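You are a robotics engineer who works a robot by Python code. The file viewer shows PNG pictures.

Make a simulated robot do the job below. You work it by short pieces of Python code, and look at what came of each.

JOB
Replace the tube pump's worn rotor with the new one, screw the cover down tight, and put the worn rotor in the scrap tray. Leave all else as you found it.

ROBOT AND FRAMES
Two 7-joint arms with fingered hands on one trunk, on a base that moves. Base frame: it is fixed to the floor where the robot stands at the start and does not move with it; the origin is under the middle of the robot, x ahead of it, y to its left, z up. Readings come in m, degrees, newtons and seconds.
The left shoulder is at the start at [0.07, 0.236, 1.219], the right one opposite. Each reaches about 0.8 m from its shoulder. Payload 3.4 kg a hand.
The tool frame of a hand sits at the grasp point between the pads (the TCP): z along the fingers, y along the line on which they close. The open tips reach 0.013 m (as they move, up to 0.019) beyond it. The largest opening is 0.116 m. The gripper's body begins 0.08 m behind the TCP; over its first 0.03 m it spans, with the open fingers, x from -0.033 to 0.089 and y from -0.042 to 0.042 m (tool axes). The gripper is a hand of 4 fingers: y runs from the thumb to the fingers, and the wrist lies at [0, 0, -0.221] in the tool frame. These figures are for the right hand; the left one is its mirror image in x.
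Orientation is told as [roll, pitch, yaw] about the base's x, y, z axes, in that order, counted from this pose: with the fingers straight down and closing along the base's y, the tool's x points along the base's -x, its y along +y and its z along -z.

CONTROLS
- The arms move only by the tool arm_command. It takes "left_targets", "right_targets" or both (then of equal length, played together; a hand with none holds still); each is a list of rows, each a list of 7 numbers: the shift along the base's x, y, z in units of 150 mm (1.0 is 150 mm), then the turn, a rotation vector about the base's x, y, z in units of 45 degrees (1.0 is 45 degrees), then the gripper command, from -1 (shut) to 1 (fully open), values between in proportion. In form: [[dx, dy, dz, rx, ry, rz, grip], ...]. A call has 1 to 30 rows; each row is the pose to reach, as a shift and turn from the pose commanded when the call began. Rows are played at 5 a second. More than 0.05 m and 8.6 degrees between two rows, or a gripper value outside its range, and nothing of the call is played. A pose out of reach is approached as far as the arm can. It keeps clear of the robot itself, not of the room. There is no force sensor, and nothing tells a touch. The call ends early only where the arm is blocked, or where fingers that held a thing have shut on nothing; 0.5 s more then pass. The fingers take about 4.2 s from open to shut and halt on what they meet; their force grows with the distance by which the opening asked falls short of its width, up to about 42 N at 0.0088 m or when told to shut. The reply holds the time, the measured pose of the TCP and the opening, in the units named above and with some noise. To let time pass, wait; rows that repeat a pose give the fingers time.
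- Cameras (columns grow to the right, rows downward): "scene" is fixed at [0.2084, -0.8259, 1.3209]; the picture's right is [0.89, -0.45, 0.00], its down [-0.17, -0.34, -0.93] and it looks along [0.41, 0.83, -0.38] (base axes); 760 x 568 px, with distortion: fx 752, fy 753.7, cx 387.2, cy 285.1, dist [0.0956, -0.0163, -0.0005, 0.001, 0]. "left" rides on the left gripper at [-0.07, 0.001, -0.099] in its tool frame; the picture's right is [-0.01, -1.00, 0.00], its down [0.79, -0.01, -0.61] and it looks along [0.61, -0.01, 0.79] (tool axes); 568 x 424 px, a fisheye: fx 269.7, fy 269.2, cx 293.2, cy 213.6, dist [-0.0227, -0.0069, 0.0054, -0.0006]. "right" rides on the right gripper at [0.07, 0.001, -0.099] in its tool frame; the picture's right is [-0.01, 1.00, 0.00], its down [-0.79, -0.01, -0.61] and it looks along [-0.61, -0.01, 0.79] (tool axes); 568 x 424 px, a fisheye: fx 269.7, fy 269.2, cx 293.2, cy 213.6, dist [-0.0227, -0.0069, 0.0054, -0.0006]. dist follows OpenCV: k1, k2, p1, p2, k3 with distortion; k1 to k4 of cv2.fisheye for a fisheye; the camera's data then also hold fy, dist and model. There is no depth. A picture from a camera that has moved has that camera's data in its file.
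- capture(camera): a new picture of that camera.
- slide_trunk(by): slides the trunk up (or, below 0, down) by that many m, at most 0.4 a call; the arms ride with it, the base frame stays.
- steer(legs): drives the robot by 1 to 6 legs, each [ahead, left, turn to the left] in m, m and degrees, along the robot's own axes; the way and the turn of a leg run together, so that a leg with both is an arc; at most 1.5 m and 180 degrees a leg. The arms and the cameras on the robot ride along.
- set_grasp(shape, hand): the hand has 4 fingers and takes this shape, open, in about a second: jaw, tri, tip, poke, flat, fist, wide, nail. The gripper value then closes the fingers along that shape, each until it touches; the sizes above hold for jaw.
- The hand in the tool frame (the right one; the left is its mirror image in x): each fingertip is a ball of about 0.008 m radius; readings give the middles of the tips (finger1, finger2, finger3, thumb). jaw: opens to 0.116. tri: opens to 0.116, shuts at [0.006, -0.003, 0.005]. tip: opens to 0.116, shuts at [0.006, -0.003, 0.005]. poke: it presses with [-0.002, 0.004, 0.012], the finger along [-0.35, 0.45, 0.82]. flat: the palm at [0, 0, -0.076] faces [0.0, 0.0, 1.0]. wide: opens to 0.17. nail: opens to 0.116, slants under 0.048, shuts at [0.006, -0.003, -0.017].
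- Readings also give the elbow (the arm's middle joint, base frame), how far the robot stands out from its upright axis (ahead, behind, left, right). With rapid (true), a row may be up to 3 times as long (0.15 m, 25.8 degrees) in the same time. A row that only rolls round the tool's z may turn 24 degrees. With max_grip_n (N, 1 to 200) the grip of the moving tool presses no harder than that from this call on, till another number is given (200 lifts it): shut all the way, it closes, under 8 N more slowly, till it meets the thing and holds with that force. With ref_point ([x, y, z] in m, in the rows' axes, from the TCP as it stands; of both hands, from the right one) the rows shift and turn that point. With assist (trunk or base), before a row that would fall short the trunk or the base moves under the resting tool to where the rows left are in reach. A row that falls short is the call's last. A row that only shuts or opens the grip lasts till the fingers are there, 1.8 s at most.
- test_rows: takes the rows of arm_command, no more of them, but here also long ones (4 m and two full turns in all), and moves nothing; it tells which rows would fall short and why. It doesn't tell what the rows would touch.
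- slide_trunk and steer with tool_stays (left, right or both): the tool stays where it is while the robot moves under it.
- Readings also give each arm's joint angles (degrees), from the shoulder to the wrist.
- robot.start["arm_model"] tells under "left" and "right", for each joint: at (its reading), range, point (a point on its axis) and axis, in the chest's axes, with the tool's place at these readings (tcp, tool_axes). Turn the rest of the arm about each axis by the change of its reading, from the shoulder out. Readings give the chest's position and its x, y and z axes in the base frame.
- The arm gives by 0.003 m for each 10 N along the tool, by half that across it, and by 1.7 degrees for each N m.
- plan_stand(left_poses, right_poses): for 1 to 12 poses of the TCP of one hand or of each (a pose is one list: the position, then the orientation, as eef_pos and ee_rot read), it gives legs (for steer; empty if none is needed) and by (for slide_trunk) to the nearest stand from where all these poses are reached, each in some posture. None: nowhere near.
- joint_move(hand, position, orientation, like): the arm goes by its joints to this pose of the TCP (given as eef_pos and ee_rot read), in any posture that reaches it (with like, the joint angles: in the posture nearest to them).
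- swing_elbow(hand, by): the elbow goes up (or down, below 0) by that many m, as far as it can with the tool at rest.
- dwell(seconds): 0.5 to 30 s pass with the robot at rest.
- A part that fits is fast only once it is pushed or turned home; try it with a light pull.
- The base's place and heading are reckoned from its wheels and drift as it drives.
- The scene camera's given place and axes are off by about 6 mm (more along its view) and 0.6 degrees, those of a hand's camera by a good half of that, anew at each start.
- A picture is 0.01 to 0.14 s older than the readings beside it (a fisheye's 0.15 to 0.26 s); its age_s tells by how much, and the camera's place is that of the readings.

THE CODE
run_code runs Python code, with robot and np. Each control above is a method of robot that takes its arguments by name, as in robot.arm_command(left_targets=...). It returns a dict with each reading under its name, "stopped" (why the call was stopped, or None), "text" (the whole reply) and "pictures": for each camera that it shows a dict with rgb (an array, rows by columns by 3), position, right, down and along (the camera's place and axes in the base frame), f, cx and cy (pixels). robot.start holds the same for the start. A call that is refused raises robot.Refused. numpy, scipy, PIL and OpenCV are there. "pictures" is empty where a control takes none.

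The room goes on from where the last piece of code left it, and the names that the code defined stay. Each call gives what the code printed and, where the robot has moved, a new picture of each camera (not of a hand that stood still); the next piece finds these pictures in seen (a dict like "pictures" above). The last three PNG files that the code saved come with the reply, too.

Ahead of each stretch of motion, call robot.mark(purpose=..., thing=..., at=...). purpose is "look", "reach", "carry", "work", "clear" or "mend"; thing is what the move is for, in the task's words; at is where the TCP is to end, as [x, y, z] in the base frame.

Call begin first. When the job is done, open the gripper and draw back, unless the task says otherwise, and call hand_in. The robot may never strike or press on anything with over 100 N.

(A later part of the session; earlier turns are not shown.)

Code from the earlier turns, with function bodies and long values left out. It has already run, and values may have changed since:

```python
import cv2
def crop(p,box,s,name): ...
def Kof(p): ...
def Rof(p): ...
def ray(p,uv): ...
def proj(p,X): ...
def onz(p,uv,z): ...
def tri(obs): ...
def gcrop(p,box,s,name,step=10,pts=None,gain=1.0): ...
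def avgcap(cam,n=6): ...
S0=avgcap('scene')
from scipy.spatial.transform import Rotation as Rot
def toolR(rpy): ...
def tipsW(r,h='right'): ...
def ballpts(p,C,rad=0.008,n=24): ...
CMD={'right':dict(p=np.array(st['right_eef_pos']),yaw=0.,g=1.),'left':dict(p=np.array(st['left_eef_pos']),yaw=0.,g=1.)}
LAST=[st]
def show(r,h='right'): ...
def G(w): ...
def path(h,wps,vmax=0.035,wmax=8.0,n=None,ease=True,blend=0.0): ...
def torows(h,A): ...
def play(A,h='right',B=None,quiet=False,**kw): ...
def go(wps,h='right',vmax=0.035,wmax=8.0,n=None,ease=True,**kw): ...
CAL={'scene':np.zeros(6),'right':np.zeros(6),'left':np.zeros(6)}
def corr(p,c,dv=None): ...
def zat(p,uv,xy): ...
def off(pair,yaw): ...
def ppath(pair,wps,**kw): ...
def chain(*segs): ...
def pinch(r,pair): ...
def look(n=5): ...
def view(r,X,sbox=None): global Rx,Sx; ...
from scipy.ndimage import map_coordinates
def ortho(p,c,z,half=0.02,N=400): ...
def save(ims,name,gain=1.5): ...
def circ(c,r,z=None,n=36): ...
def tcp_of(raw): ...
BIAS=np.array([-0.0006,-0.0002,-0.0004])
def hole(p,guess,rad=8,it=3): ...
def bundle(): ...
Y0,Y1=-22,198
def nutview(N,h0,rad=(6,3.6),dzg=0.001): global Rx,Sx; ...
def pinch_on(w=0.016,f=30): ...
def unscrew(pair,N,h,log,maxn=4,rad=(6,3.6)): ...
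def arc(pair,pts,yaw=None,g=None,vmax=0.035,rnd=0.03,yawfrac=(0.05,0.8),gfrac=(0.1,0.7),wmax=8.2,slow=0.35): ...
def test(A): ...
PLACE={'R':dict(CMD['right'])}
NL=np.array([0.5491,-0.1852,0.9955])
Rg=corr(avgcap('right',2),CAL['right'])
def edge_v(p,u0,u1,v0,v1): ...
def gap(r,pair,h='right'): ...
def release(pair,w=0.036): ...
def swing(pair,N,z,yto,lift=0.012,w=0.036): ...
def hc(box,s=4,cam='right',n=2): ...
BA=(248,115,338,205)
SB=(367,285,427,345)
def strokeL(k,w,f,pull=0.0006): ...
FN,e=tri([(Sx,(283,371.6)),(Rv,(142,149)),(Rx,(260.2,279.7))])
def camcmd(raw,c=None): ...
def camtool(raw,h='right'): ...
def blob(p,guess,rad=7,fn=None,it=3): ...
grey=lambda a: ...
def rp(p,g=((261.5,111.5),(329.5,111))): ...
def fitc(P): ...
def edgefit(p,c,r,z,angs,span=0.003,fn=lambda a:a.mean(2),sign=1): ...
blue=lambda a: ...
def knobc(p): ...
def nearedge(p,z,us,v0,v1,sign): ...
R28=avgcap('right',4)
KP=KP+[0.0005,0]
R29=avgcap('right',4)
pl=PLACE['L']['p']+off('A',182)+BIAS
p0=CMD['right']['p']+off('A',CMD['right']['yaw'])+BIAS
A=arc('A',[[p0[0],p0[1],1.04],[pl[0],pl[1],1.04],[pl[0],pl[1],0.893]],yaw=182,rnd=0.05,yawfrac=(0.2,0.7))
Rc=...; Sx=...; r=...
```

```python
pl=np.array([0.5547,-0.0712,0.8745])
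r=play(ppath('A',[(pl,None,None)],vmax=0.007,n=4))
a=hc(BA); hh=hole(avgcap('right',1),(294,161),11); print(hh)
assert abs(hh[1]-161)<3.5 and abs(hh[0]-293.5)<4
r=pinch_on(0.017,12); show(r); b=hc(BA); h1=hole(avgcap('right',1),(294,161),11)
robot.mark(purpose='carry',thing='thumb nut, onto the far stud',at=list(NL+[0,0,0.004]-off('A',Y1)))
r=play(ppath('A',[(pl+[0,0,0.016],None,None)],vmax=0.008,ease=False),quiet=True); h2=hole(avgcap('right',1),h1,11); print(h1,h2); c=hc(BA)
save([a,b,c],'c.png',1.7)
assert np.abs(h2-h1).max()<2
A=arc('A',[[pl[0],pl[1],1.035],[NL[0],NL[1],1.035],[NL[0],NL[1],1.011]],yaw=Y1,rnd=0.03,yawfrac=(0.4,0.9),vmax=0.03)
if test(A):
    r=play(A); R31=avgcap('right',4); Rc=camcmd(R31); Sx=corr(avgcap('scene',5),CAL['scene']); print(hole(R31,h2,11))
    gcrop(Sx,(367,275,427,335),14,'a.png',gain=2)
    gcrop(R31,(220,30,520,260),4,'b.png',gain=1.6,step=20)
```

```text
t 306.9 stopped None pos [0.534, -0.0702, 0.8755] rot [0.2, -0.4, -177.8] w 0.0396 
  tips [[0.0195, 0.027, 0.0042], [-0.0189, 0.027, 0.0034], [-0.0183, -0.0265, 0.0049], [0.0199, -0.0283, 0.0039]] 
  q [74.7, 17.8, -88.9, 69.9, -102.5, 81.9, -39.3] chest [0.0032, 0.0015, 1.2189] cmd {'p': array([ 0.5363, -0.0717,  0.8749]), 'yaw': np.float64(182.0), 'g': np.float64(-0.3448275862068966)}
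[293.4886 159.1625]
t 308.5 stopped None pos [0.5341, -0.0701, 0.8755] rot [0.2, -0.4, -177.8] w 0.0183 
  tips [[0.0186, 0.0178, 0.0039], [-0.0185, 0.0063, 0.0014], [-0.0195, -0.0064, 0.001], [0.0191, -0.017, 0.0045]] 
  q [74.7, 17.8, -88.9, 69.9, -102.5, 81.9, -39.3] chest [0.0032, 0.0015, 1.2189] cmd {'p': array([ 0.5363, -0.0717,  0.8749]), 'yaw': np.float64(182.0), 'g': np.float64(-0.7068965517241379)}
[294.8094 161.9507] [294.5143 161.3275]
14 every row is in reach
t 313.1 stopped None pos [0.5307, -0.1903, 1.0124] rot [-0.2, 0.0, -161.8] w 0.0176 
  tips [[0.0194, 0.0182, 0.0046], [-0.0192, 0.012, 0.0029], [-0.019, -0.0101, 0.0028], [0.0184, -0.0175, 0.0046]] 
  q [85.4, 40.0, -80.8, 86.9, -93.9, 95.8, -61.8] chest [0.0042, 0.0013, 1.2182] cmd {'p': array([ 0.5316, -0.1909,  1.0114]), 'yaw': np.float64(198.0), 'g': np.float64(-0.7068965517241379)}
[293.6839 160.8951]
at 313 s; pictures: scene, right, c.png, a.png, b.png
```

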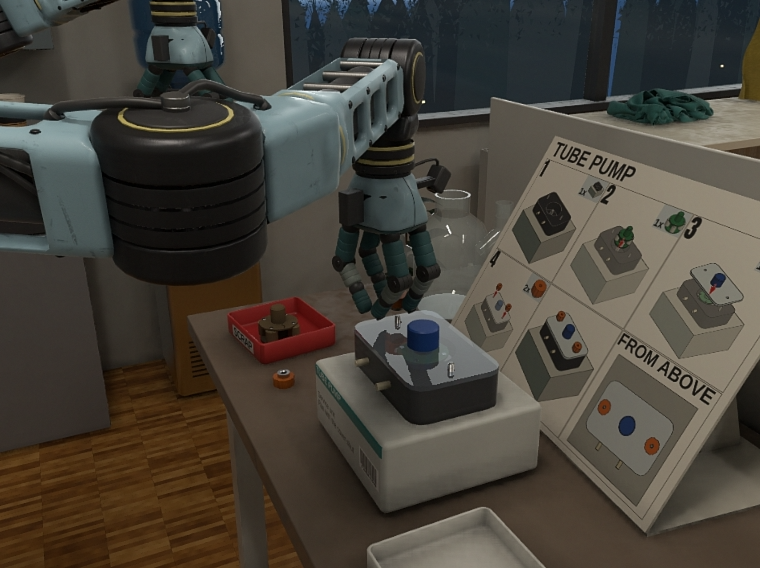

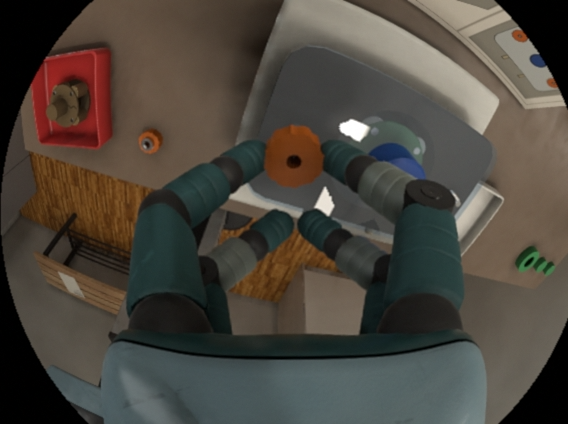

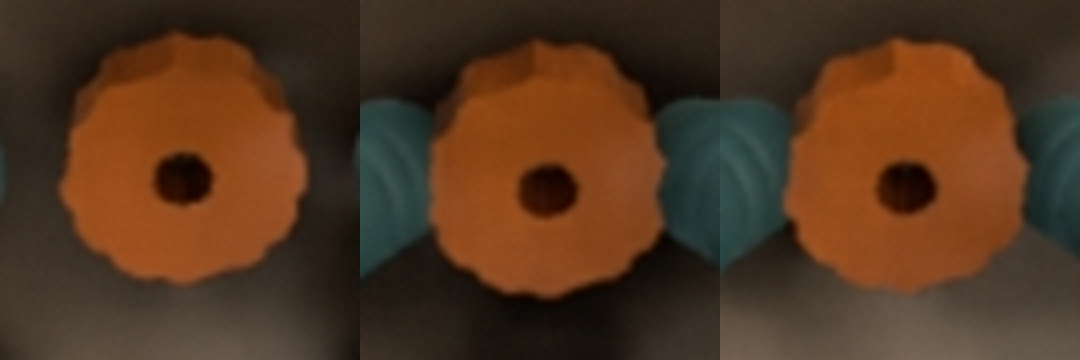

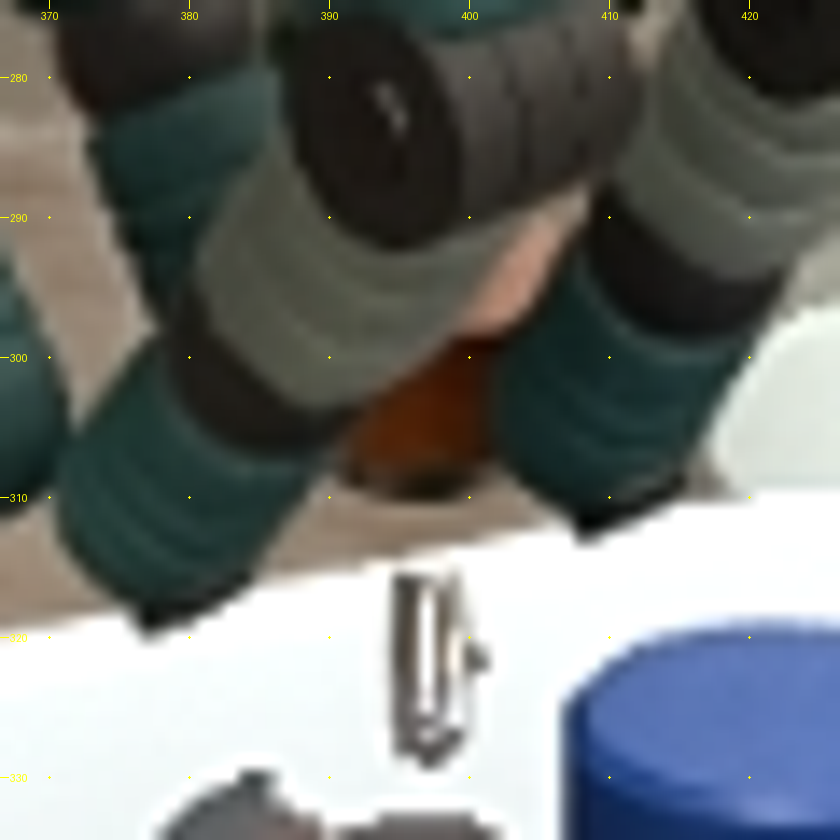

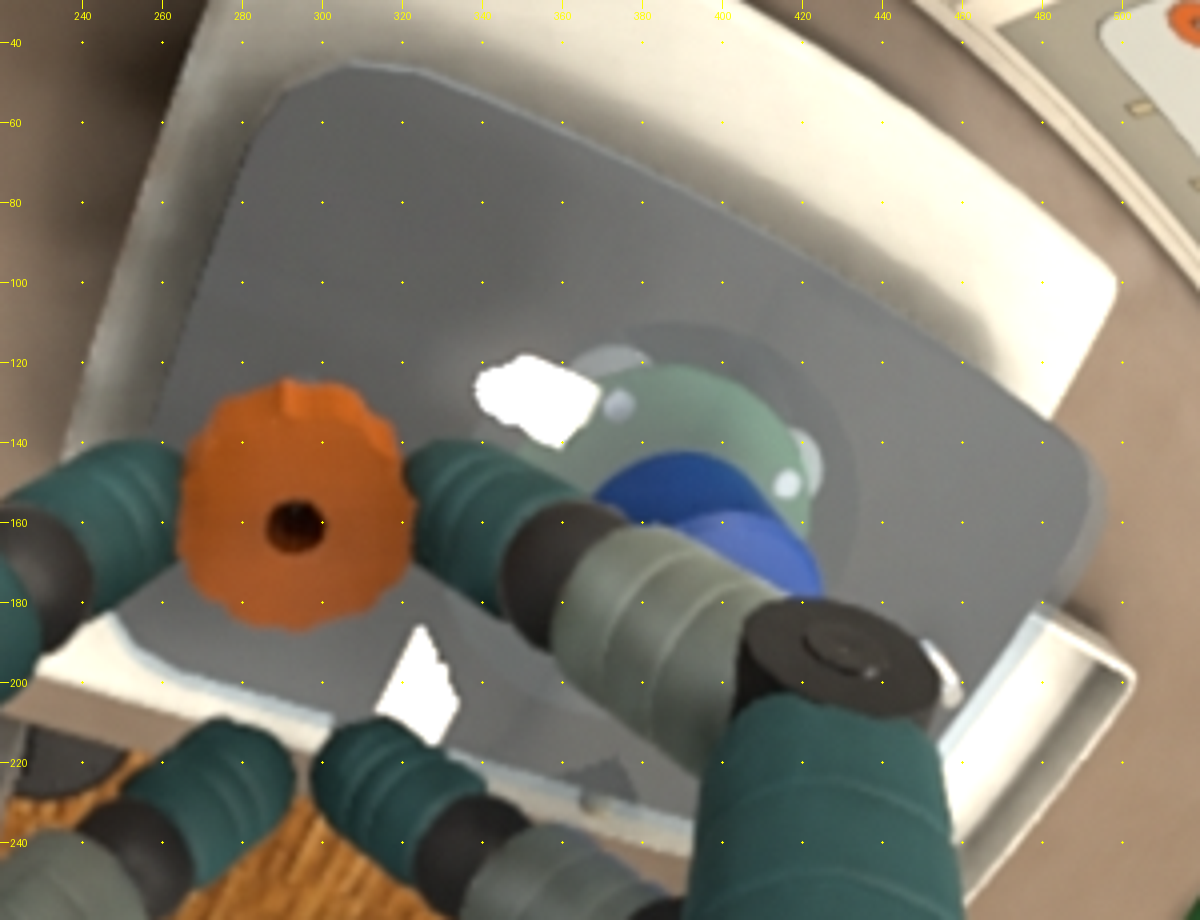

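```python
bright=lambda a:a[...,2]
pu=np.array([blob(R31,g,5,bright) for g in [(374,130.5),(416.3,150.3)]]); print(pu)
for dz in (0,-0.001):
    pp=onz(Rc,pu,0.9728+dz); ax=np.array([np.cos(np.radians(87.8)),np.sin(np.radians(87.8))]); nx=np.array([ax[1],-ax[0]])
    cen=pp.mean(0)[:2]-0.0154*nx; stud=cen+0.0575*ax
    nut=onz(Rc,(293.7,160.9),1.0118+dz)
    print(pp,np.linalg.norm(pp[0]-pp[1]),stud,nut,(nut[:2]-stud)*1000)
print(zat(Sx,(400,298.3),NL[:2]-0.0125*np.array([0.47,0.88])),zat(Sx,(400,312.85),NL[:2]-0.0125*np.array([0.47,0.88])))
print(np.round(Sx['rgb'][307:312,388:405,0]).astype(int)); print(np.round(S0['rgb'][321:326,388:406,0]).astype(int))
```

```text
[[373.3487 130.0057]
 [416.4574 150.607 ]]
[[ 0.5639 -0.2281  0.9728]
 [ 0.5623 -0.2598  0.9728]] 0.03176895097510595 [ 0.5499 -0.1859] [ 0.5492 -0.1857  1.0118] [-0.7318  0.1516]
[[ 0.5636 -0.2285  0.9718]
 [ 0.562  -0.2604  0.9718]] 0.03199541234149657 [ 0.5497 -0.1864] [ 0.5487 -0.1859  1.0108] [-0.9615  0.5243]
1.011994468982116 0.995475952361087
[[15 21 32 36 33 36 37 38 37 36 33 28 26 20 19 14 10]
 [22 27 35 32 26 35 36 33 29 25 23 22 26 34 36 21 10]
 [19 44 63 43 26 32 33 26 19 14 13 17 26 42 54 53 20]
 [30 71 73 75 67 52 41 29 22 19 20 33 53 64 71 71 69]
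 [56 72 70 73 73 73 74 75 74 73 71 71 71 70 71 72 74]]
[[114  84  72  76  76  79  78  79  76  74  74  75  78  80  79  75  71  78]
 [142 132  82  42  48  67  72  72  69  66  67  68  70  68  58  52  72 121]
 [113  60  51  32  22  22  26  25  24  23  26  30  30  30  27  29  51  58]
 [ 58  55  56  54  44  34  31  24  15  14  14  20  24  34  43  49  55  58]
 [ 62  61  58  55  54  54  51  46  40  42  48  69  54  52  51  51  54  61]]
at 313 s; pictures: none, as the robot has not moved
```

```python
NL2=NL+[0.0007,-0.0003,0]
r=play(chain(('A',[([NL2[0],NL2[1],1.008],None,None)],dict(n=2,ease=False)),('A',[([NL2[0],NL2[1],0.9982],None,None)],dict(vmax=0.0018,ease=False))))
R32=avgcap('right',3); Sx=corr(avgcap('scene',4),CAL['scene']); print(hole(R32,h2,11))
gcrop(Sx,(367,285,427,345),14,'a.png',gain=2,pts=list(proj(Sx,circ(NL-[0.0008,0,0],.0075,0.9798+0.0043))))
print(edge_v(Sx,399,402,303,326)); save([c,hc(BA)],'b.png',1.7)
```

```text
t 315.3 stopped None pos [0.5303, -0.1904, 0.9984] rot [-0.2, 0.0, -161.9] w 0.0176 
  tips [[0.0194, 0.0182, 0.0046], [-0.0183, 0.0094, 0.0016], [-0.0193, -0.008, 0.0016], [0.0184, -0.0175, 0.0046]] 
  q [84.2, 39.9, -81.4, 86.5, -94.7, 94.4, -62.0] chest [0.004, 0.0014, 1.2182] cmd {'p': array([ 0.5323, -0.1912,  0.9986]), 'yaw': np.float64(198.0), 'g': np.float64(-0.7068965517241379)}
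[292.9334 161.2758]
[[19 36 43 40 40 46 46 45 39 30 28 30 32 31 30 27 20 14 47 67 71 68 74]
 [18 36 45 42 42 46 45 43 33 19 13 13 14 14 14 14 14 14 48 66 68 65 71]
 [16 33 42 38 37 42 41 39 28 13  5  4  4  4  4  5  5  8 43 63 67 64 70]]
at 315 s; pictures: scene, right, a.png, b.png
```

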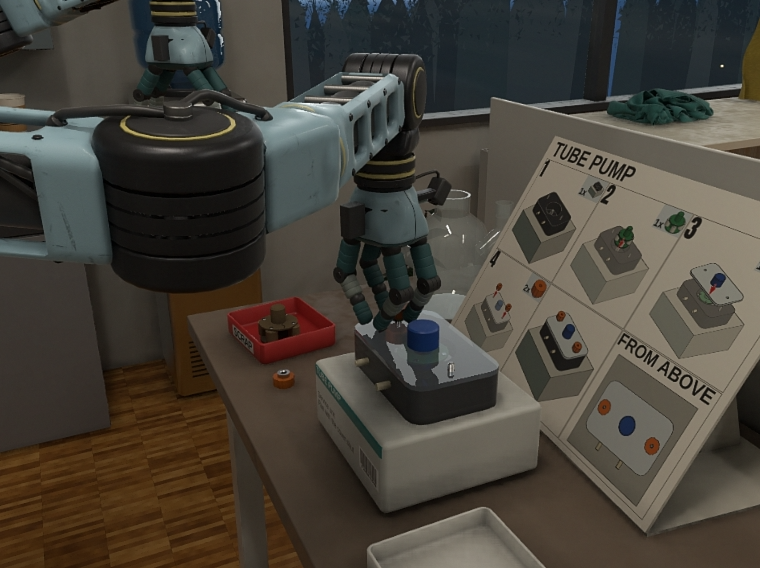

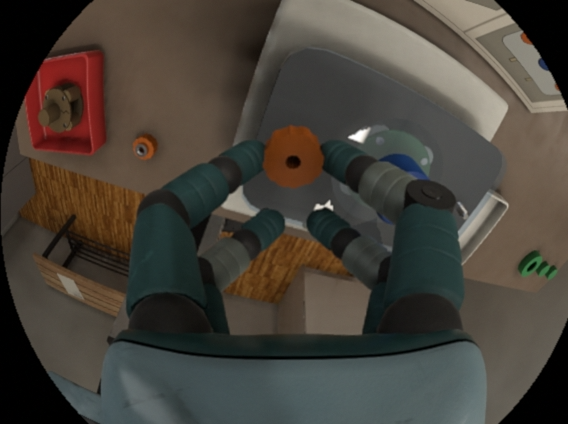

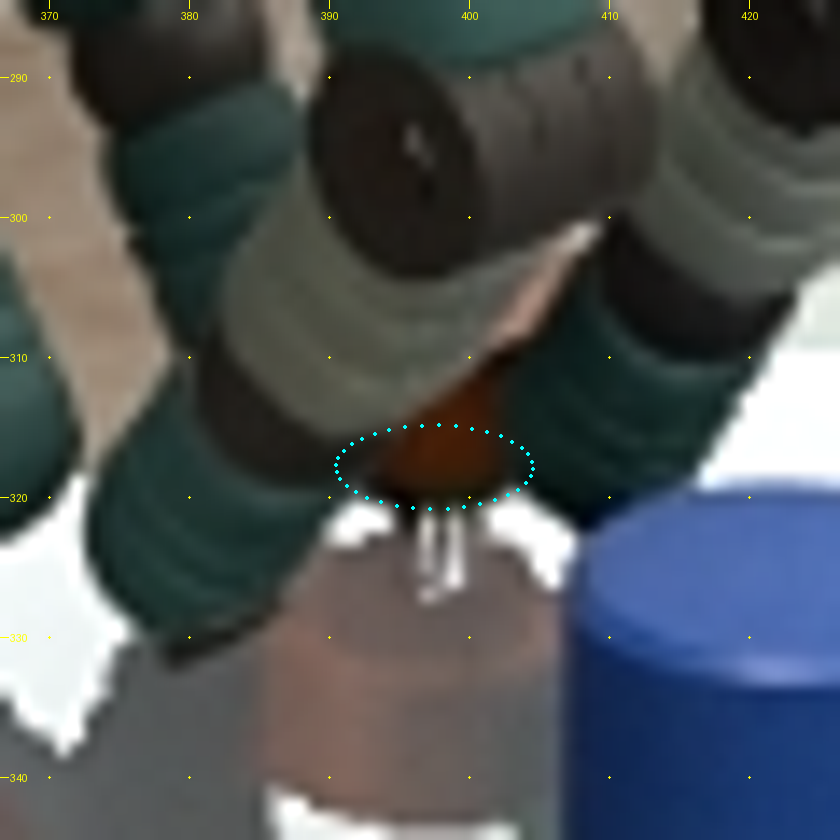

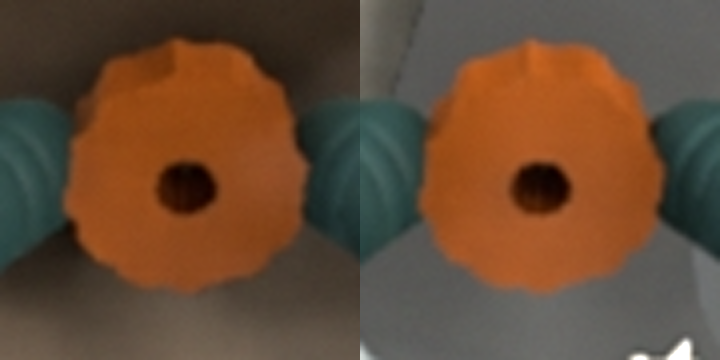

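```python
robot.mark(purpose='work',thing='screw the far thumb nut down tight',at=list(NL-off('A',Y0)))
NL3=NL+[0.0004,-0.0001,0]
def sview(): 
    p=avgcap('scene',3); return p,cv2.resize(p['rgb'][SB[1]:SB[3],SB[0]:SB[2]],None,fx=6,fy=6,interpolation=cv2.INTER_CUBIC)
a=hc(BA); s=sview()[1]
r=play(ppath('A',[([NL3[0],NL3[1],0.9968],Y0,None)],wmax=8.3)); ims=[np.hstack([s,a,hc(BA)])]
def tightL(rise,w=0.016,f=16):
    z=NL[2]+rise
    swing('A',NL3,z,Y1); r=pinch_on(w,f); print('closed',gap(r,'A'),gap(r,'B'),r['right_gripper_width']); a=hc(BA)
    p,s=sview(); print(edge_v(p,399,402,308,328)[0])
    r=play(ppath('A',[([NL3[0],NL3[1],z-0.0009],Y0,None)],wmax=8.3),quiet=True); print(' turned',gap(r,'A'),gap(r,'B'),r['right_gripper_width'],r['right_ee_rot'])
    return np.hstack([s,a,hc(BA)])
ims.append(tightL(0.0031))
save([np.vstack(ims)],'a.png',1.7)
```

```text
t 321.8 stopped None pos [0.5674, -0.1921, 0.9974] rot [-0.2, -0.2, -22.0] w 0.0183 
  tips [[0.0194, 0.0182, 0.0046], [-0.0188, 0.0126, 0.0043], [-0.0194, -0.0118, 0.0027], [0.0184, -0.0175, 0.0046]] 
  q [82.4, 33.4, -77.4, 74.5, -98.8, 96.3, 151.8] chest [0.0033, 0.0004, 1.2175] cmd {'p': array([ 0.5677, -0.1922,  0.9972]), 'yaw': np.float64(-22.0), 'g': np.float64(-0.7068965517241379)}
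 opened (np.float64(0.036), np.float64(0.005))
closed (np.float64(0.0175), np.float64(0.0036)) (np.float64(-0.0051), np.float64(-0.0004)) 0.0193
[82 87 49 27 28 28 28 28 29 30 30 26 22 25 54 62 67 74 76 50]
 turned (np.float64(0.018), np.float64(0.0037)) (np.float64(-0.005), np.float64(0.0005)) 0.0181 [-0.1, 0.3, -21.8]
at 335 s; pictures: scene, right, a.png
```

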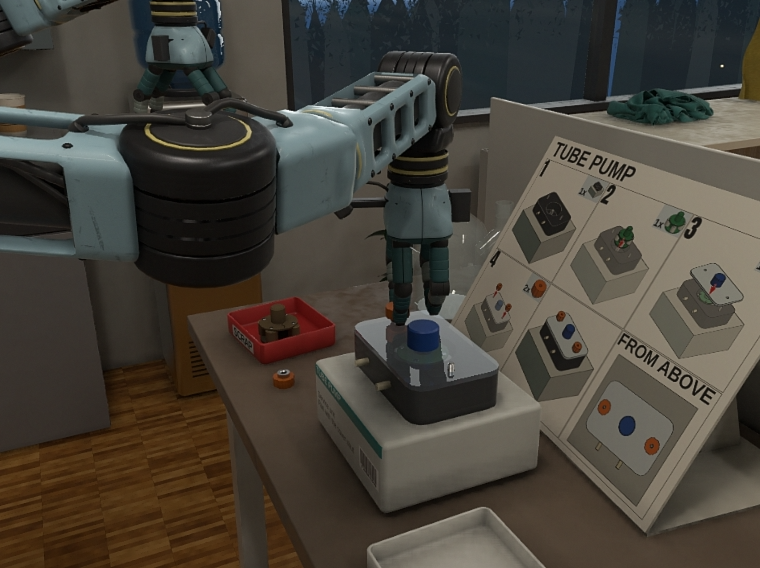

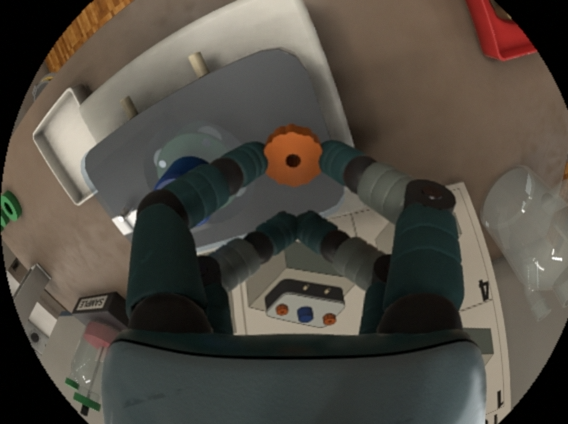

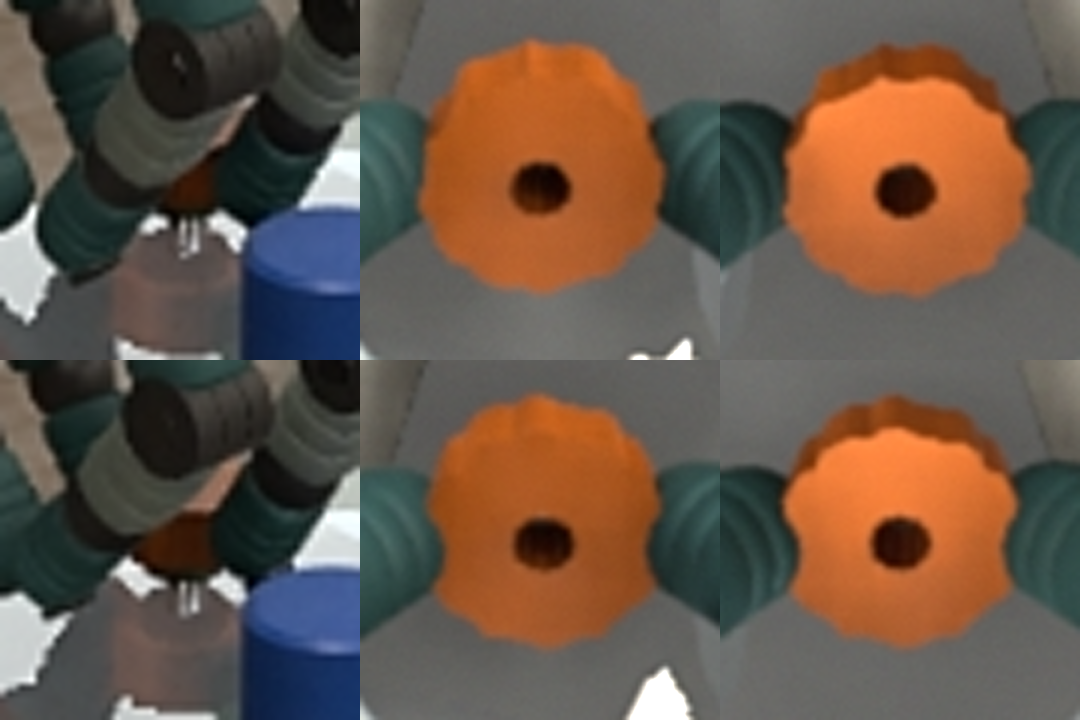

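```python
ims=[tightL(x) for x in (0.0026,0.002,0.0014,0.0009)]
save([np.vstack(ims)],'a.png',1.7)
```

```text
opened (np.float64(0.0374), np.float64(0.0046))
closed (np.float64(0.0206), np.float64(0.0036)) (np.float64(-0.0037), np.float64(-0.0002)) 0.0178
[80 83 73 19 15 17 17 18 19 19 19 18 21 20 30 58 65 69 72 49]
 turned (np.float64(0.0203), np.float64(0.0047)) (np.float64(-0.0019), np.float64(0.0009)) 0.0174 [0.0, 0.3, -22.1]
 opened (np.float64(0.0371), np.float64(0.0051))
closed (np.float64(0.0171), np.float64(0.0044)) (np.float64(-0.0046), np.float64(0.0004)) 0.0193
[75 81 84 63 36 36 36 36 36 36 35 34 31 27 24 52 69 69 72 50]
 turned (np.float64(0.0205), np.float64(0.0054)) (np.float64(-0.0016), np.float64(0.0007)) 0.0175 [0.0, 0.3, -21.9]
 opened (np.float64(0.0363), np.float64(0.0045))
closed (np.float64(0.0212), np.float64(0.005)) (np.float64(-0.0039), np.float64(0.0012)) 0.0182
[63 73 77 68 35 25 25 27 27 27 26 26 25 18  8 30 69 69 71 48]
 turned (np.float64(0.0201), np.float64(0.0053)) (np.float64(0.0051), np.float64(0.0022)) 0.0177 [0.0, 0.3, -21.7]
 opened (np.float64(0.0371), np.float64(0.005))
closed (np.float64(0.0194), np.float64(0.0034)) (np.float64(-0.0044), np.float64(0.0002)) 0.0188
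[64 72 76 78 54 36 37 36 35 33 34 32 32 30 12 13 49 67 63 48]
 turned (np.float64(0.0204), np.float64(0.0052)) (np.float64(0.0021), np.float64(0.0013)) 0.0179 [-0.2, -0.2, -22.1]
at 387 s; pictures: scene, a.png
```

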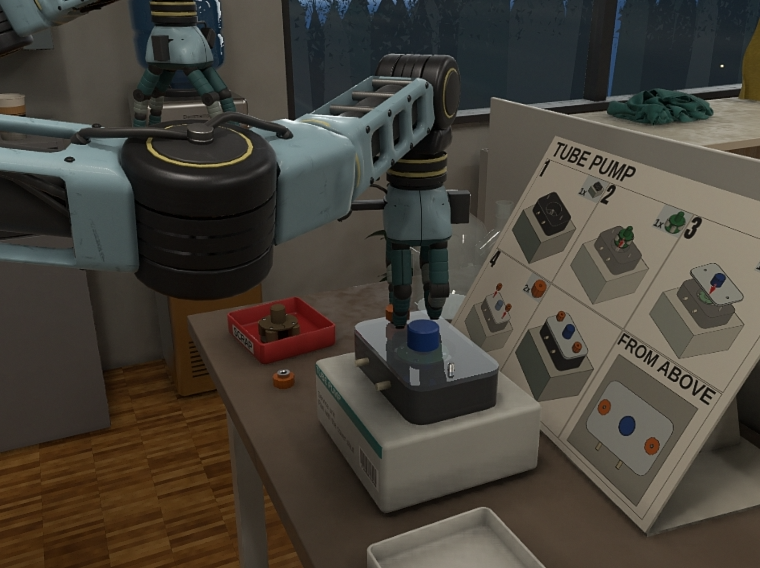

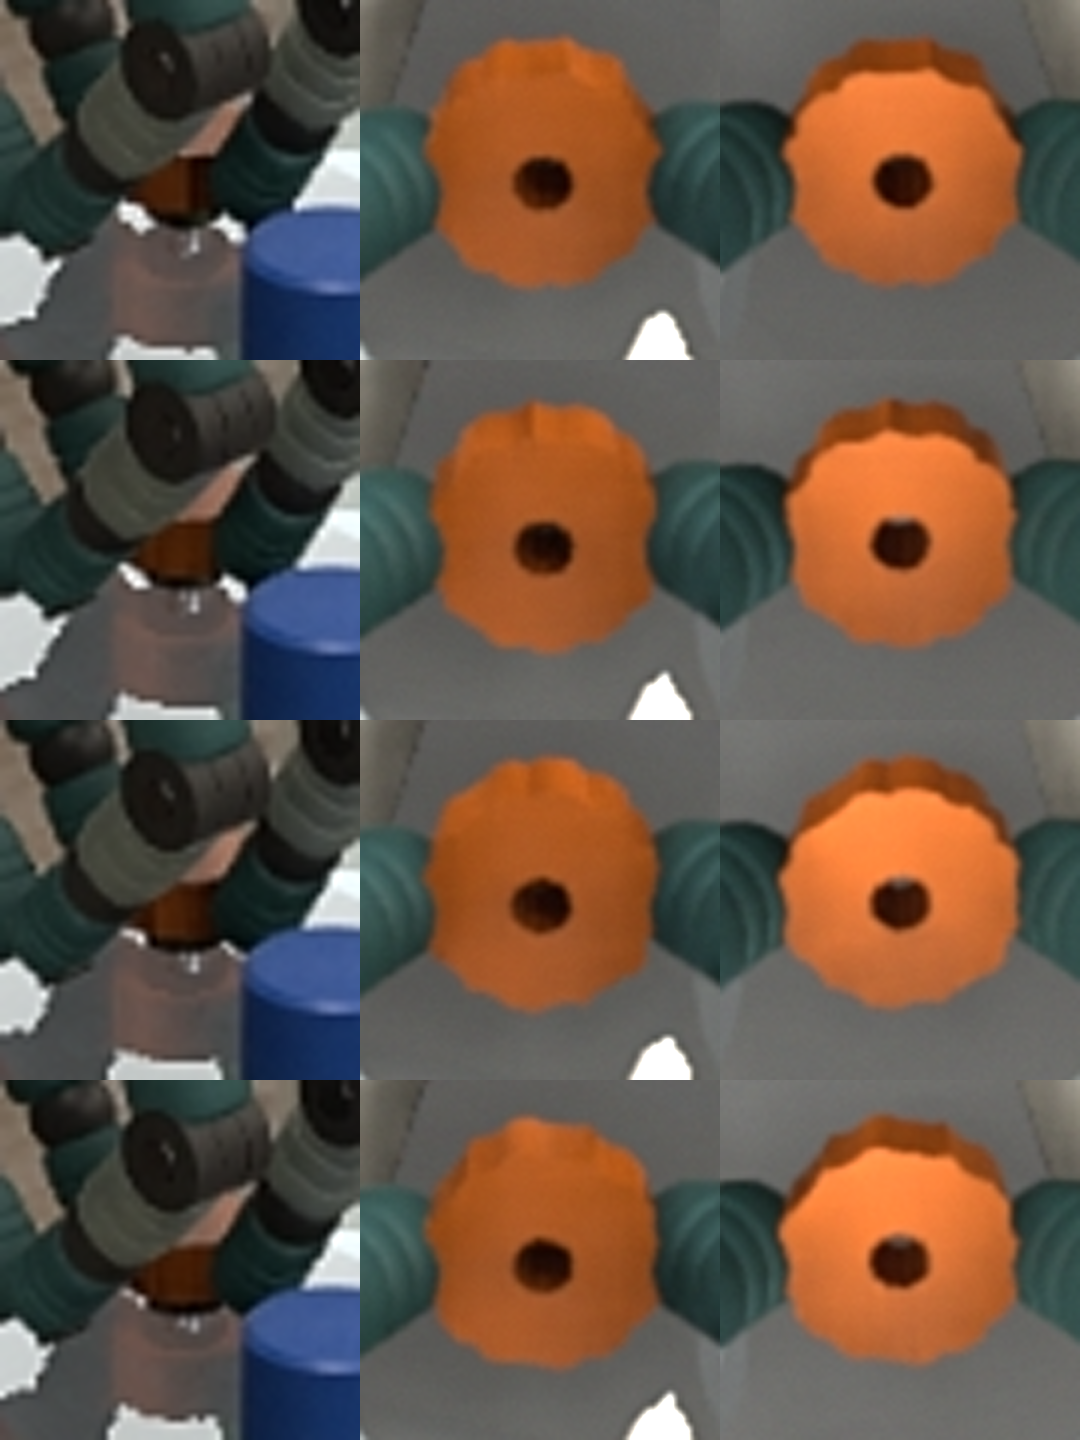

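```python
def profile(raw,guess,ztop):
    """outline radius against the world angle, where it stands against the grey"""
    p=camcmd(raw); h=hole(raw,guess,11); c=onz(p,h,ztop); a=np.asarray(raw['rgb'],float); o=(a[...,0]-a[...,2])/(a[...,0]+a[...,2]+8)
    y=CMD['right']['yaw']; out=np.full(360,np.nan); rr=np.linspace(0.0095,0.016,131)
    for mid,z in ((y,ztop),(y+180,ztop-0.011)):
        ts=np.arange(int(round(mid))-48,int(round(mid))+49); v=[]
        for t in np.radians(ts):
            uv=proj(p,np.c_[c[0]+rr*np.cos(t),c[1]+rr*np.sin(t),np.full(len(rr),z)]); s=map_coordinates(o,[uv[:,1],uv[:,0]],order=1)
            s=np.clip((s-s[-15:].mean())/(s[10:30].mean()-s[-15:].mean()),0,1); v.append(rr[0]+s.mean()*(rr[-1]-rr[0]))
        v=np.array(v); v-=np.polyval(np.polyfit(ts-mid,v,3),ts-mid); out[ts%360]=v
    return out
def turned(p0,p1,lo,hi):
    sc=[]
    for d in range(lo,hi+1):
        q=np.roll(p0,d); m=~np.isnan(q)&~np.isnan(p1); sc.append(np.corrcoef(q[m],p1[m])[0,1] if m.sum()>40 else -1)
    sc=np.array(sc); pk=[i for i in range(len(sc)) if sc[i]==sc[max(0,i-6):i+7].max()]; pk.sort(key=lambda i:-sc[i])
    return [(lo+i,round(float(sc[i]),2)) for i in pk[:3]]
z=NL[2]+0.0003
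swing('A',NL3,z,Y1); r=pinch_on(0.014,30); show(r)
PF=[profile(avgcap('right',3),(293,161),NL[2])]; ims=[hc(BA)]
def stepturn(pair,N,z,d,guess,box):
    r=play(ppath(pair,[([N[0],N[1],z],CMD['right']['yaw']-d,None)],wmax=8.3,ease=False),quiet=True)
    PF.append(profile(avgcap('right',3),guess,N[2])); t=turned(PF[-2],PF[-1],-d-8,min(-d+40,6)); ims.append(hc(box))
    print(CMD['right']['yaw'],r['right_ee_rot'],t,np.array(r['right_fingertips']).tolist()); return t
t=stepturn('A',NL3,z-0.0003,120,(293,161),BA)
while CMD['right']['yaw']>Y0+1 and (t[0][0]<-8):
    t=stepturn('A',NL3,z-0.0005,20,(293,161),BA)
save(ims[-4:],'a.png',1.7)
```

```text
opened (np.float64(0.037), np.float64(0.0054))
t 393.7 stopped None pos [0.5308, -0.1901, 0.9954] rot [0.2, -0.1, -161.8] w 0.0191 
  tips [[0.0188, 0.0181, 0.0033], [-0.0186, 0.0039, 0.0001], [-0.0189, -0.005, -0.0003], [0.0188, -0.0164, 0.0046]] 
  q [82.6, 39.7, -79.7, 86.8, -96.2, 95.3, -61.8] chest [0.0043, 0.0011, 1.2168] cmd {'p': array([ 0.532 , -0.191 ,  0.9962]), 'yaw': np.float64(198.0), 'g': np.float64(-0.7586206896551724)}
78.0 [0.0, 0.3, 78.0] [(-119, 0.95), (-90, 0.56)] [[0.0188, 0.0181, 0.0033], [-0.0186, 0.0039, 0.0001], [-0.0189, -0.005, -0.0003], [0.0188, -0.0164, 0.0046]]
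58.0 [0.2, 0.0, 58.2] [(-20, 0.9), (6, 0.54)] [[0.0188, 0.0181, 0.0033], [-0.0187, 0.0062, 0.0004], [-0.0189, -0.005, -0.0003], [0.0188, -0.0164, 0.0046]]
38.0 [0.1, 0.1, 38.1] [(-19, 0.85), (6, 0.44)] [[0.0188, 0.0181, 0.0033], [-0.0187, 0.0062, 0.0004], [-0.0189, -0.005, -0.0003], [0.0188, -0.0164, 0.0046]]
18.0 [0.1, 0.0, 18.3] [(-9, 0.84), (-28, -0.36)] [[0.0188, 0.0181, 0.0033], [-0.0187, 0.0062, 0.0004], [-0.0189, -0.005, -0.0003], [0.0188, -0.0164, 0.0046]]
-2.0 [0.1, -0.2, -1.5] [(-2, 0.86), (-28, 0.32)] [[0.0181, 0.0166, 0.0031], [-0.0187, 0.0062, 0.0004], [-0.0189, -0.005, -0.0003], [0.018, -0.017, 0.0036]]
at 402 s; pictures: scene, right, a.png
```

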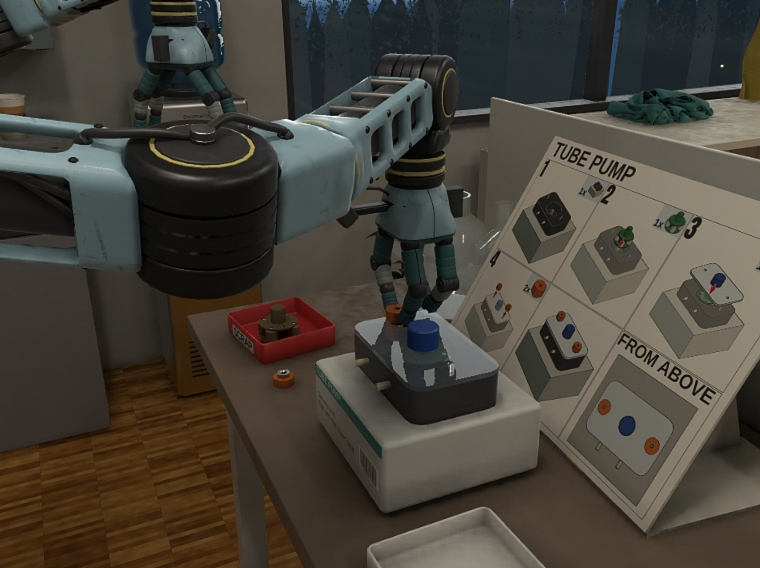

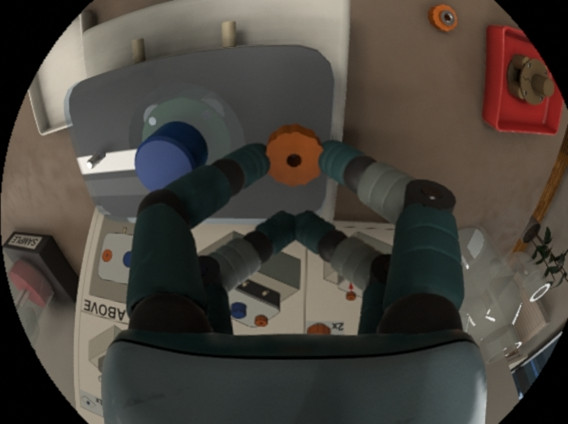

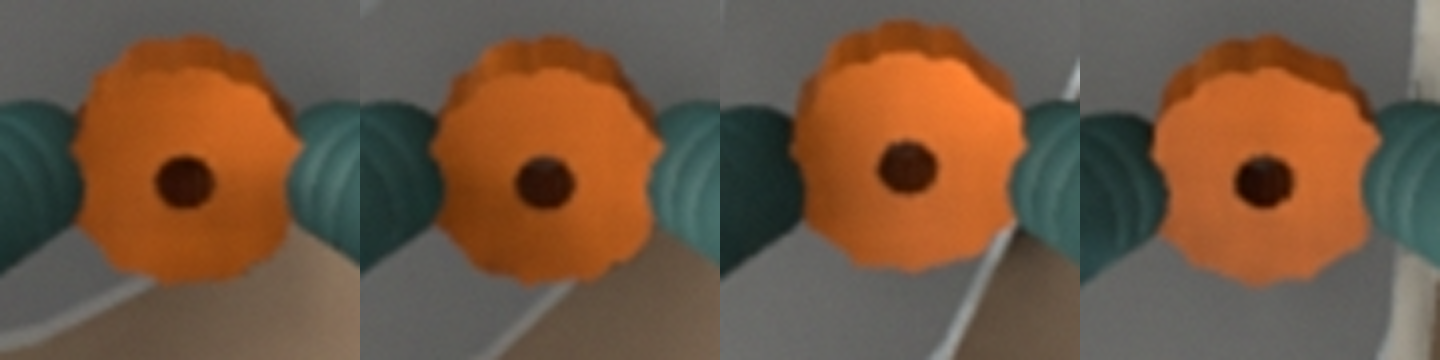

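```python
def profile_at(raw,guess,ztop,c):
    sv=CMD['right']; CMD['right']=c
    try: return profile(raw,guess,ztop)
    finally: CMD['right']=sv
PL0=profile_at(Rg,(292,162),NL[2],dict(p=np.array([0.5673,-0.1921,0.9961]),yaw=-22.,g=0))
print(turned(PL0,PF[-1],-60,60))
Sx=avgcap('scene',5)
save([cv2.resize(p['rgb'][295:335,375:420],None,fx=14,fy=14,interpolation=cv2.INTER_CUBIC) for p in (S0,Sx)],'a.png',1.7)
print(edge_v(S0,388,392,300,326)[0]);print(edge_v(Sx,388,392,300,326)[0])
```

```text
[(-56, 0.95), (-22, 0.78), (36, 0.56)]
[ 81  82  82  84 109 144 159 162 162 162 161 154 109  80  79  80  80  80
  79  77  74  86  99  64  56  59]
[30 23 34 34 39 78 92 96 94 96 99 94 81 68 67 67 67 66 65 65 63 62 56 51
 56 57]
at 402 s; pictures: a.png
```

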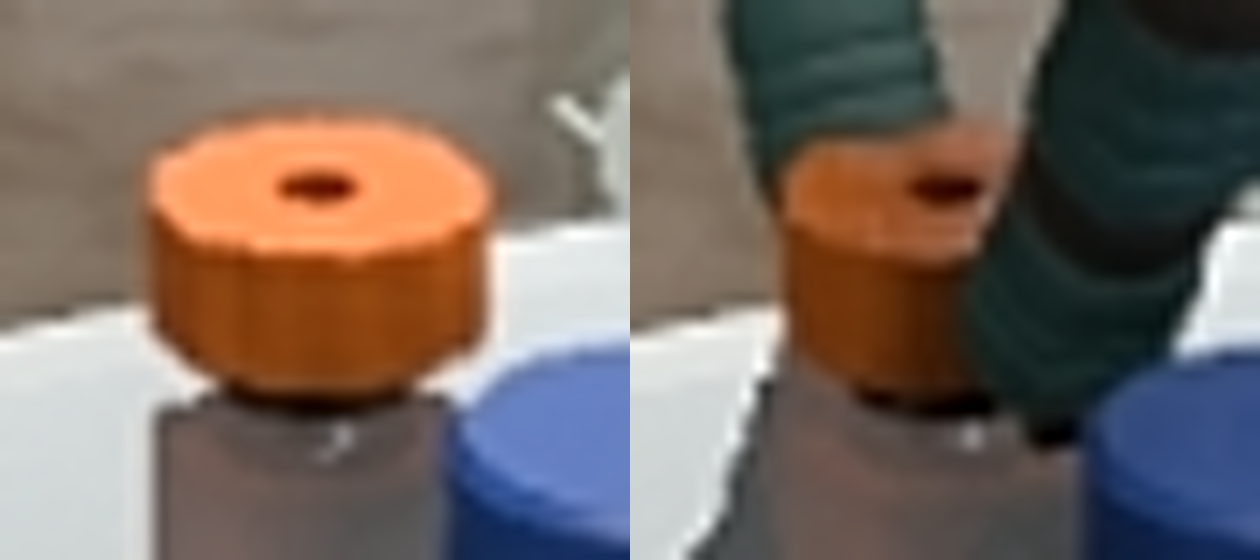

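```python
robot.mark(purpose='clear',thing='the far thumb nut',at=list(CMD['right']['p']))
r=release('A',0.036); show(r); show(r,'left')
def RT(tilt,yaw): return Rot.from_euler('x',tilt,degrees=True).as_matrix()@toolR([0,0,yaw])
OFF={'right':np.array([-0.0192,0.0003,0]),'left':np.array([-0.019,0,0])}
# full state: pinch point (command frame), tilt, yaw, grip
FS={h:np.r_[CMD[h]['p']+toolR([0,0,CMD[h]['yaw']])@OFF[h],0,CMD[h]['yaw'],CMD[h]['g']] for h in CMD}
def pose(h,s): R=RT(s[3],s[4]); return s[:3]-R@OFF[h],R
def frows(h,A,s0=None):
    p0,R0_=pose(h,FS[h] if s0 is None else s0); o=[]
    for s in A:
        p,R=pose(h,s); o.append([float(x) for x in np.r_[(p-p0)/0.15,np.degrees(Rot.from_matrix(R@R0_.T).as_rotvec())/45,s[5]]])
    return o
HO=np.array([0.47,-0.04,1.11])
def lin(a,b,n): return np.array([np.array(a)+(np.array(b)-a)*t for t in np.arange(1,n+1)/n])
Lh=np.r_[FN[:2],0.895,0,45,G(0.038)]; Lg=np.r_[FN[:2],0.872,0,45,G(0.038)]; Lo=np.r_[HO,-90,45,G(0.017)]
Rup=FS['right']+[0,0,0.04,0,0,0]; Rw=np.r_[HO+[0,-0.19,0.01],90,225,G(0.032)]; Ro=np.r_[HO+[0,-0.014,0],90,225,G(0.032)]
RA=np.vstack([[Rup],lin(Rup,Rw,8),[Rw],lin(Rw,Rw,6),lin(Rw,Ro-[0,.06,0,0,0,0],2),lin(Ro-[0,.06,0,0,0,0],Ro,6)])
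LA=np.vstack([lin(FS['left'],Lh,9),[Lg],lin(Lg,Lo,6),lin(Lo,Lo,8)])
print(robot.test_rows(right_targets=frows('right',RA),left_targets=frows('left',LA))['text'])
```

```text
opened (np.float64(0.0363), np.float64(0.005))
t 403.3 stopped None pos [0.5673, -0.1859, 0.9962] rot [0.0, 0.0, -1.9] w 0.0363 
  tips [[0.0192, 0.0262, 0.0059], [-0.0189, 0.0252, 0.0051], [-0.0188, -0.0245, 0.0047], [0.0184, -0.0261, 0.0042]] 
  q [79.7, 31.9, -73.4, 73.7, -101.7, 97.8, 131.7] chest [0.0044, -0.0001, 1.2187] cmd {'p': array([ 0.5691, -0.1858,  0.9957]), 'yaw': np.float64(-2.0), 'g': np.float64(-0.3793103448275863)}
t 403.3 stopped None pos [0.4487, 0.2721, 1.1208] rot [-0.1, 0.2, 44.8] w 0.1158 
  tips [[-0.0194, 0.0656, 0.0053], [0.0186, 0.0668, 0.0053], [0.0193, -0.0655, 0.0049], [-0.0189, -0.0666, 0.0049]] 
  q [99.2, 60.9, -79.0, 105.2, -80.3, 106.9, 1.1] chest [0.0044, -0.0001, 1.2187] cmd {'p': array([0.45, 0.27, 1.12]), 'yaw': np.float64(45.0), 'g': np.float64(1.0)}
right hand would fall short: row 8, 9, 10, 11, 12, 13, 14, 15, 16, 17, 18, 19, 20, 21, 22, 23, 24 (row 8: joint 3, 6, 7 at its end (1 is at the shoulder); short by 0.005 m and 71.0 degrees; another posture of the arm reaches the last pose; with assist the robot looks for a place from which the rows are in reach)
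left fingertips at the last pose, as now bent (base frame): [[0.422, -0.044, 1.064], [0.395, -0.044, 1.091], [0.489, -0.044, 1.184], [0.516, -0.044, 1.157]]
right fingertips at the last pose, as now bent (base frame): [[0.514, -0.049, 1.119], [0.486, -0.049, 1.093], [0.451, -0.049, 1.128], [0.477, -0.05, 1.156]]
at 403 s; pictures: scene, right
```

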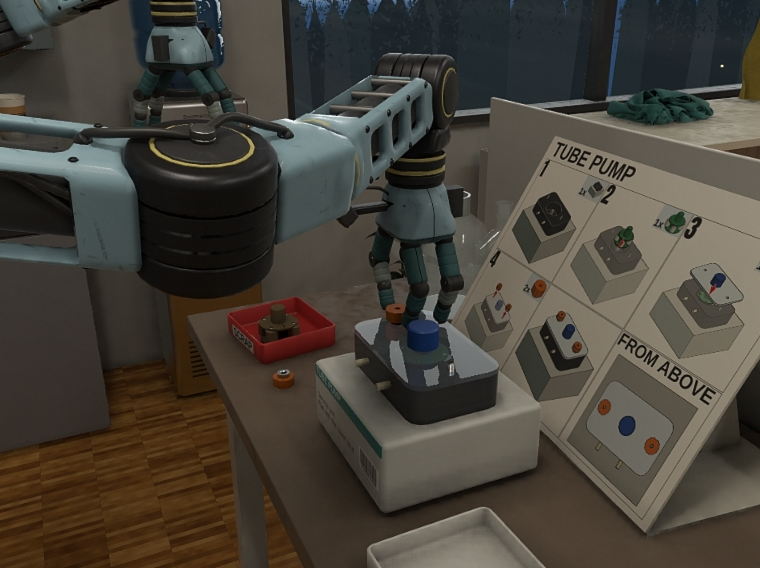

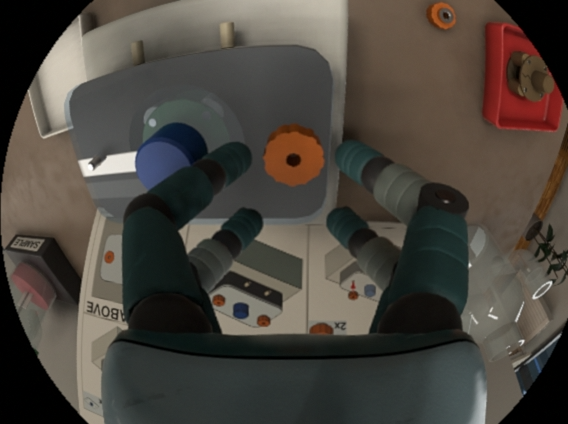

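```python
def frows(h,A,s0=None):
    p0,R0_=pose(h,FS[h] if s0 is None else s0); o=[]; last=np.zeros(3)
    for s in A:
        p,R=pose(h,s); v=Rot.from_matrix(R@R0_.T).as_rotvec(); n=np.linalg.norm(v)
        if n>1e-6:
            w=v*(n-2*np.pi)/n
            if np.linalg.norm(w-last)<np.linalg.norm(v-last): v=w
        last=v; o.append([float(x) for x in np.r_[(p-p0)/0.15,np.degrees(v)/45,np.clip(s[5],-1,1)]])
    return o
for yw in (225,45):
    Rw=np.r_[HO+[0,-0.19,0.01],90,yw,G(0.032)]; Ro=np.r_[HO+[0,-0.014,0],90,yw,G(0.032)]
    RA=np.vstack([[Rup],lin(Rup,Rw,8),[Rw],lin(Rw,Rw,6),lin(Rw,Ro-[0,.06,0,0,0,0],2),lin(Ro-[0,.06,0,0,0,0],Ro,6)])
    print(robot.test_rows(right_targets=frows('right',RA),left_targets=frows('left',LA))['text'])
```

```text
every row is in reach
left fingertips at the last pose, as now bent (base frame): [[0.422, -0.044, 1.064], [0.395, -0.044, 1.091], [0.489, -0.044, 1.184], [0.516, -0.044, 1.157]]
right fingertips at the last pose, as now bent (base frame): [[0.514, -0.049, 1.119], [0.486, -0.049, 1.093], [0.451, -0.049, 1.128], [0.477, -0.05, 1.156]]
every row is in reach
left fingertips at the last pose, as now bent (base frame): [[0.422, -0.044, 1.064], [0.395, -0.044, 1.091], [0.489, -0.044, 1.184], [0.516, -0.044, 1.157]]
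right fingertips at the last pose, as now bent (base frame): [[0.424, -0.049, 1.101], [0.451, -0.049, 1.127], [0.487, -0.049, 1.092], [0.46, -0.05, 1.064]]
at 403 s; pictures: scene
```

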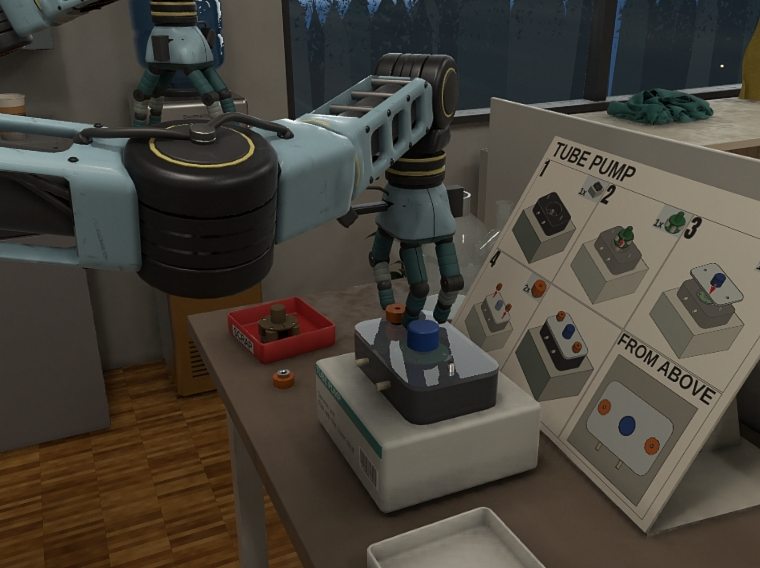

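```python
def fpath(h,pts,N,tilt=None,yaw=None,g=None,rnd=0.04,tf=(0.1,0.9),yf=(0.1,0.9),gf=(0,0.6),slow=0.14):
    s0=FS[h]; P=[s0[:3]]+[np.array(p,float) for p in pts]; D=[P[0]]
    for i in range(1,len(P)-1):
        a,b,d=P[i-1],P[i],P[i+1]
        ra=min(rnd,0.5*np.linalg.norm(a-b));rd=min(rnd,0.5*np.linalg.norm(d-b))
        u=b+(a-b)/np.linalg.norm(a-b)*ra; v=b+(d-b)/np.linalg.norm(d-b)*rd
        for t in np.linspace(0,1,12): D.append((1-t)**2*u+2*t*(1-t)*b+t*t*v)
    D.append(P[-1]); D=np.array(D); s=np.r_[0,np.cumsum(np.linalg.norm(np.diff(D,axis=0),axis=1)+1e-9)]
    t=np.arange(1,N+1)/N; e=(1-slow)*(3*t**2-2*t**3)+slow*t; A=np.zeros((N,6))
    for k in range(3): A[:,k]=np.interp(e*s[-1],s,D[:,k])
    for k,v,f in ((3,tilt,tf),(4,yaw,yf),(5,g,gf)):
        A[:,k]=s0[k] if v is None else s0[k]+(v-s0[k])*np.clip((t-f[0])/(f[1]-f[0]),0,1)
    return A
def steps(h,A):
    Q=[pose(h,s) for s in np.vstack([FS[h],A])]
    return max(np.linalg.norm(b[0]-a[0]) for a,b in zip(Q,Q[1:])),max(np.degrees(Rot.from_matrix(b[1]@a[1].T).magnitude()) for a,b in zip(Q,Q[1:]))
def fplay(chunk=30,check=True,**kw):
    P={h:kw.pop(h) for h in ('left','right') if h in kw}; n=len(next(iter(P.values())))
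    if check:
        idx=np.unique(np.linspace(0,n-1,min(n,30)).round().astype(int))
        t=robot.test_rows(**{h+'_targets':frows(h,A[idx]) for h,A in P.items()})['text']; print(t.split('\n')[0],{h:steps(h,A) for h,A in P.items()})
        assert t.startswith('every row')
    for i in range(0,n,chunk):
        r=robot.arm_command(**{h+'_targets':frows(h,A[i:i+chunk]) for h,A in P.items()},**kw); LAST[0]=r
        for h,A in P.items():
            FS[h]=A[i:i+chunk][-1].copy(); CMD[h]=dict(p=pose(h,FS[h])[0],yaw=FS[h][4],g=FS[h][5])
        if r['stopped']: print(r['text']); raise RuntimeError(r['stopped'])
    for h in P: show(r,h)
    return r
robot.mark(purpose='mend',thing='pick up the upside-down thumb nut to turn it over',at=[0.449,-0.063,0.872])
p=FS['right'][:3]
RA=fpath('right',[p+[0,0,0.07],[0.50,-0.22,1.12]],28,tilt=45,yaw=225,g=G(0.032),tf=(0.35,1),yf=(0.22,1))
LA=fpath('left',[np.r_[FN[:2],1.0],np.r_[FN[:2],0.895]],28,g=G(0.038),rnd=0.05)
r=fplay(left=LA,right=RA,rapid=True,chunk=19)
Lr=avgcap('left',4); Lx=corr(Lr,CAL['left']); Sx=corr(avgcap('scene',4),CAL['scene'])
gcrop(Lx,(205,100,385,260),6,'b.png',gain=1.6,pts=ballpts(Lx,tipsW(r,'left'),0.007)+[proj(Lx,FN)])
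gcrop(Sx,(235,320,335,410),9,'a.png',gain=2,pts=ballpts(Sx,tipsW(r,'left'),0.007,12)+[proj(Sx,FN)])
```

```text
every row is in reach {'left': (np.float64(0.02280419884480033), np.float64(0.0)), 'right': (np.float64(0.008461979339313174), np.float64(10.683030113262848))}
t 411.0 stopped None pos [0.4479, -0.0624, 0.8953] rot [0.1, 0.2, 44.8] w 0.0377 
  tips [[-0.0195, 0.0271, 0.0044], [0.0194, 0.0266, 0.0053], [0.0186, -0.0275, 0.0049], [-0.019, -0.0267, 0.0052]] 
  q [80.5, 2.9, -96.7, 76.9, -97.7, 80.7, 30.0] chest [0.0033, -0.0016, 1.2174] cmd {'p': array([ 0.449 , -0.0632,  0.895 ]), 'yaw': np.float64(45.0), 'g': np.float64(-0.3448275862068966)}
t 411.0 stopped None pos [0.5127, -0.2097, 1.1298] rot [-35.5, 29.9, -144.9] w 0.0334 
  tips [[0.0191, 0.0239, 0.0055], [-0.0189, 0.0252, 0.0051], [-0.0192, -0.0246, 0.0046], [0.0191, -0.024, 0.0046]] 
  q [67.4, 54.3, -44.9, 85.6, -65.5, 92.7, -102.2] chest [0.0033, -0.0016, 1.2174] cmd {'p': array([ 0.5134, -0.2102,  1.1298]), 'yaw': np.float64(225.0), 'g': np.float64(-0.4482758620689655)}
at 411 s; pictures: scene, right, left, b.png, a.png
```

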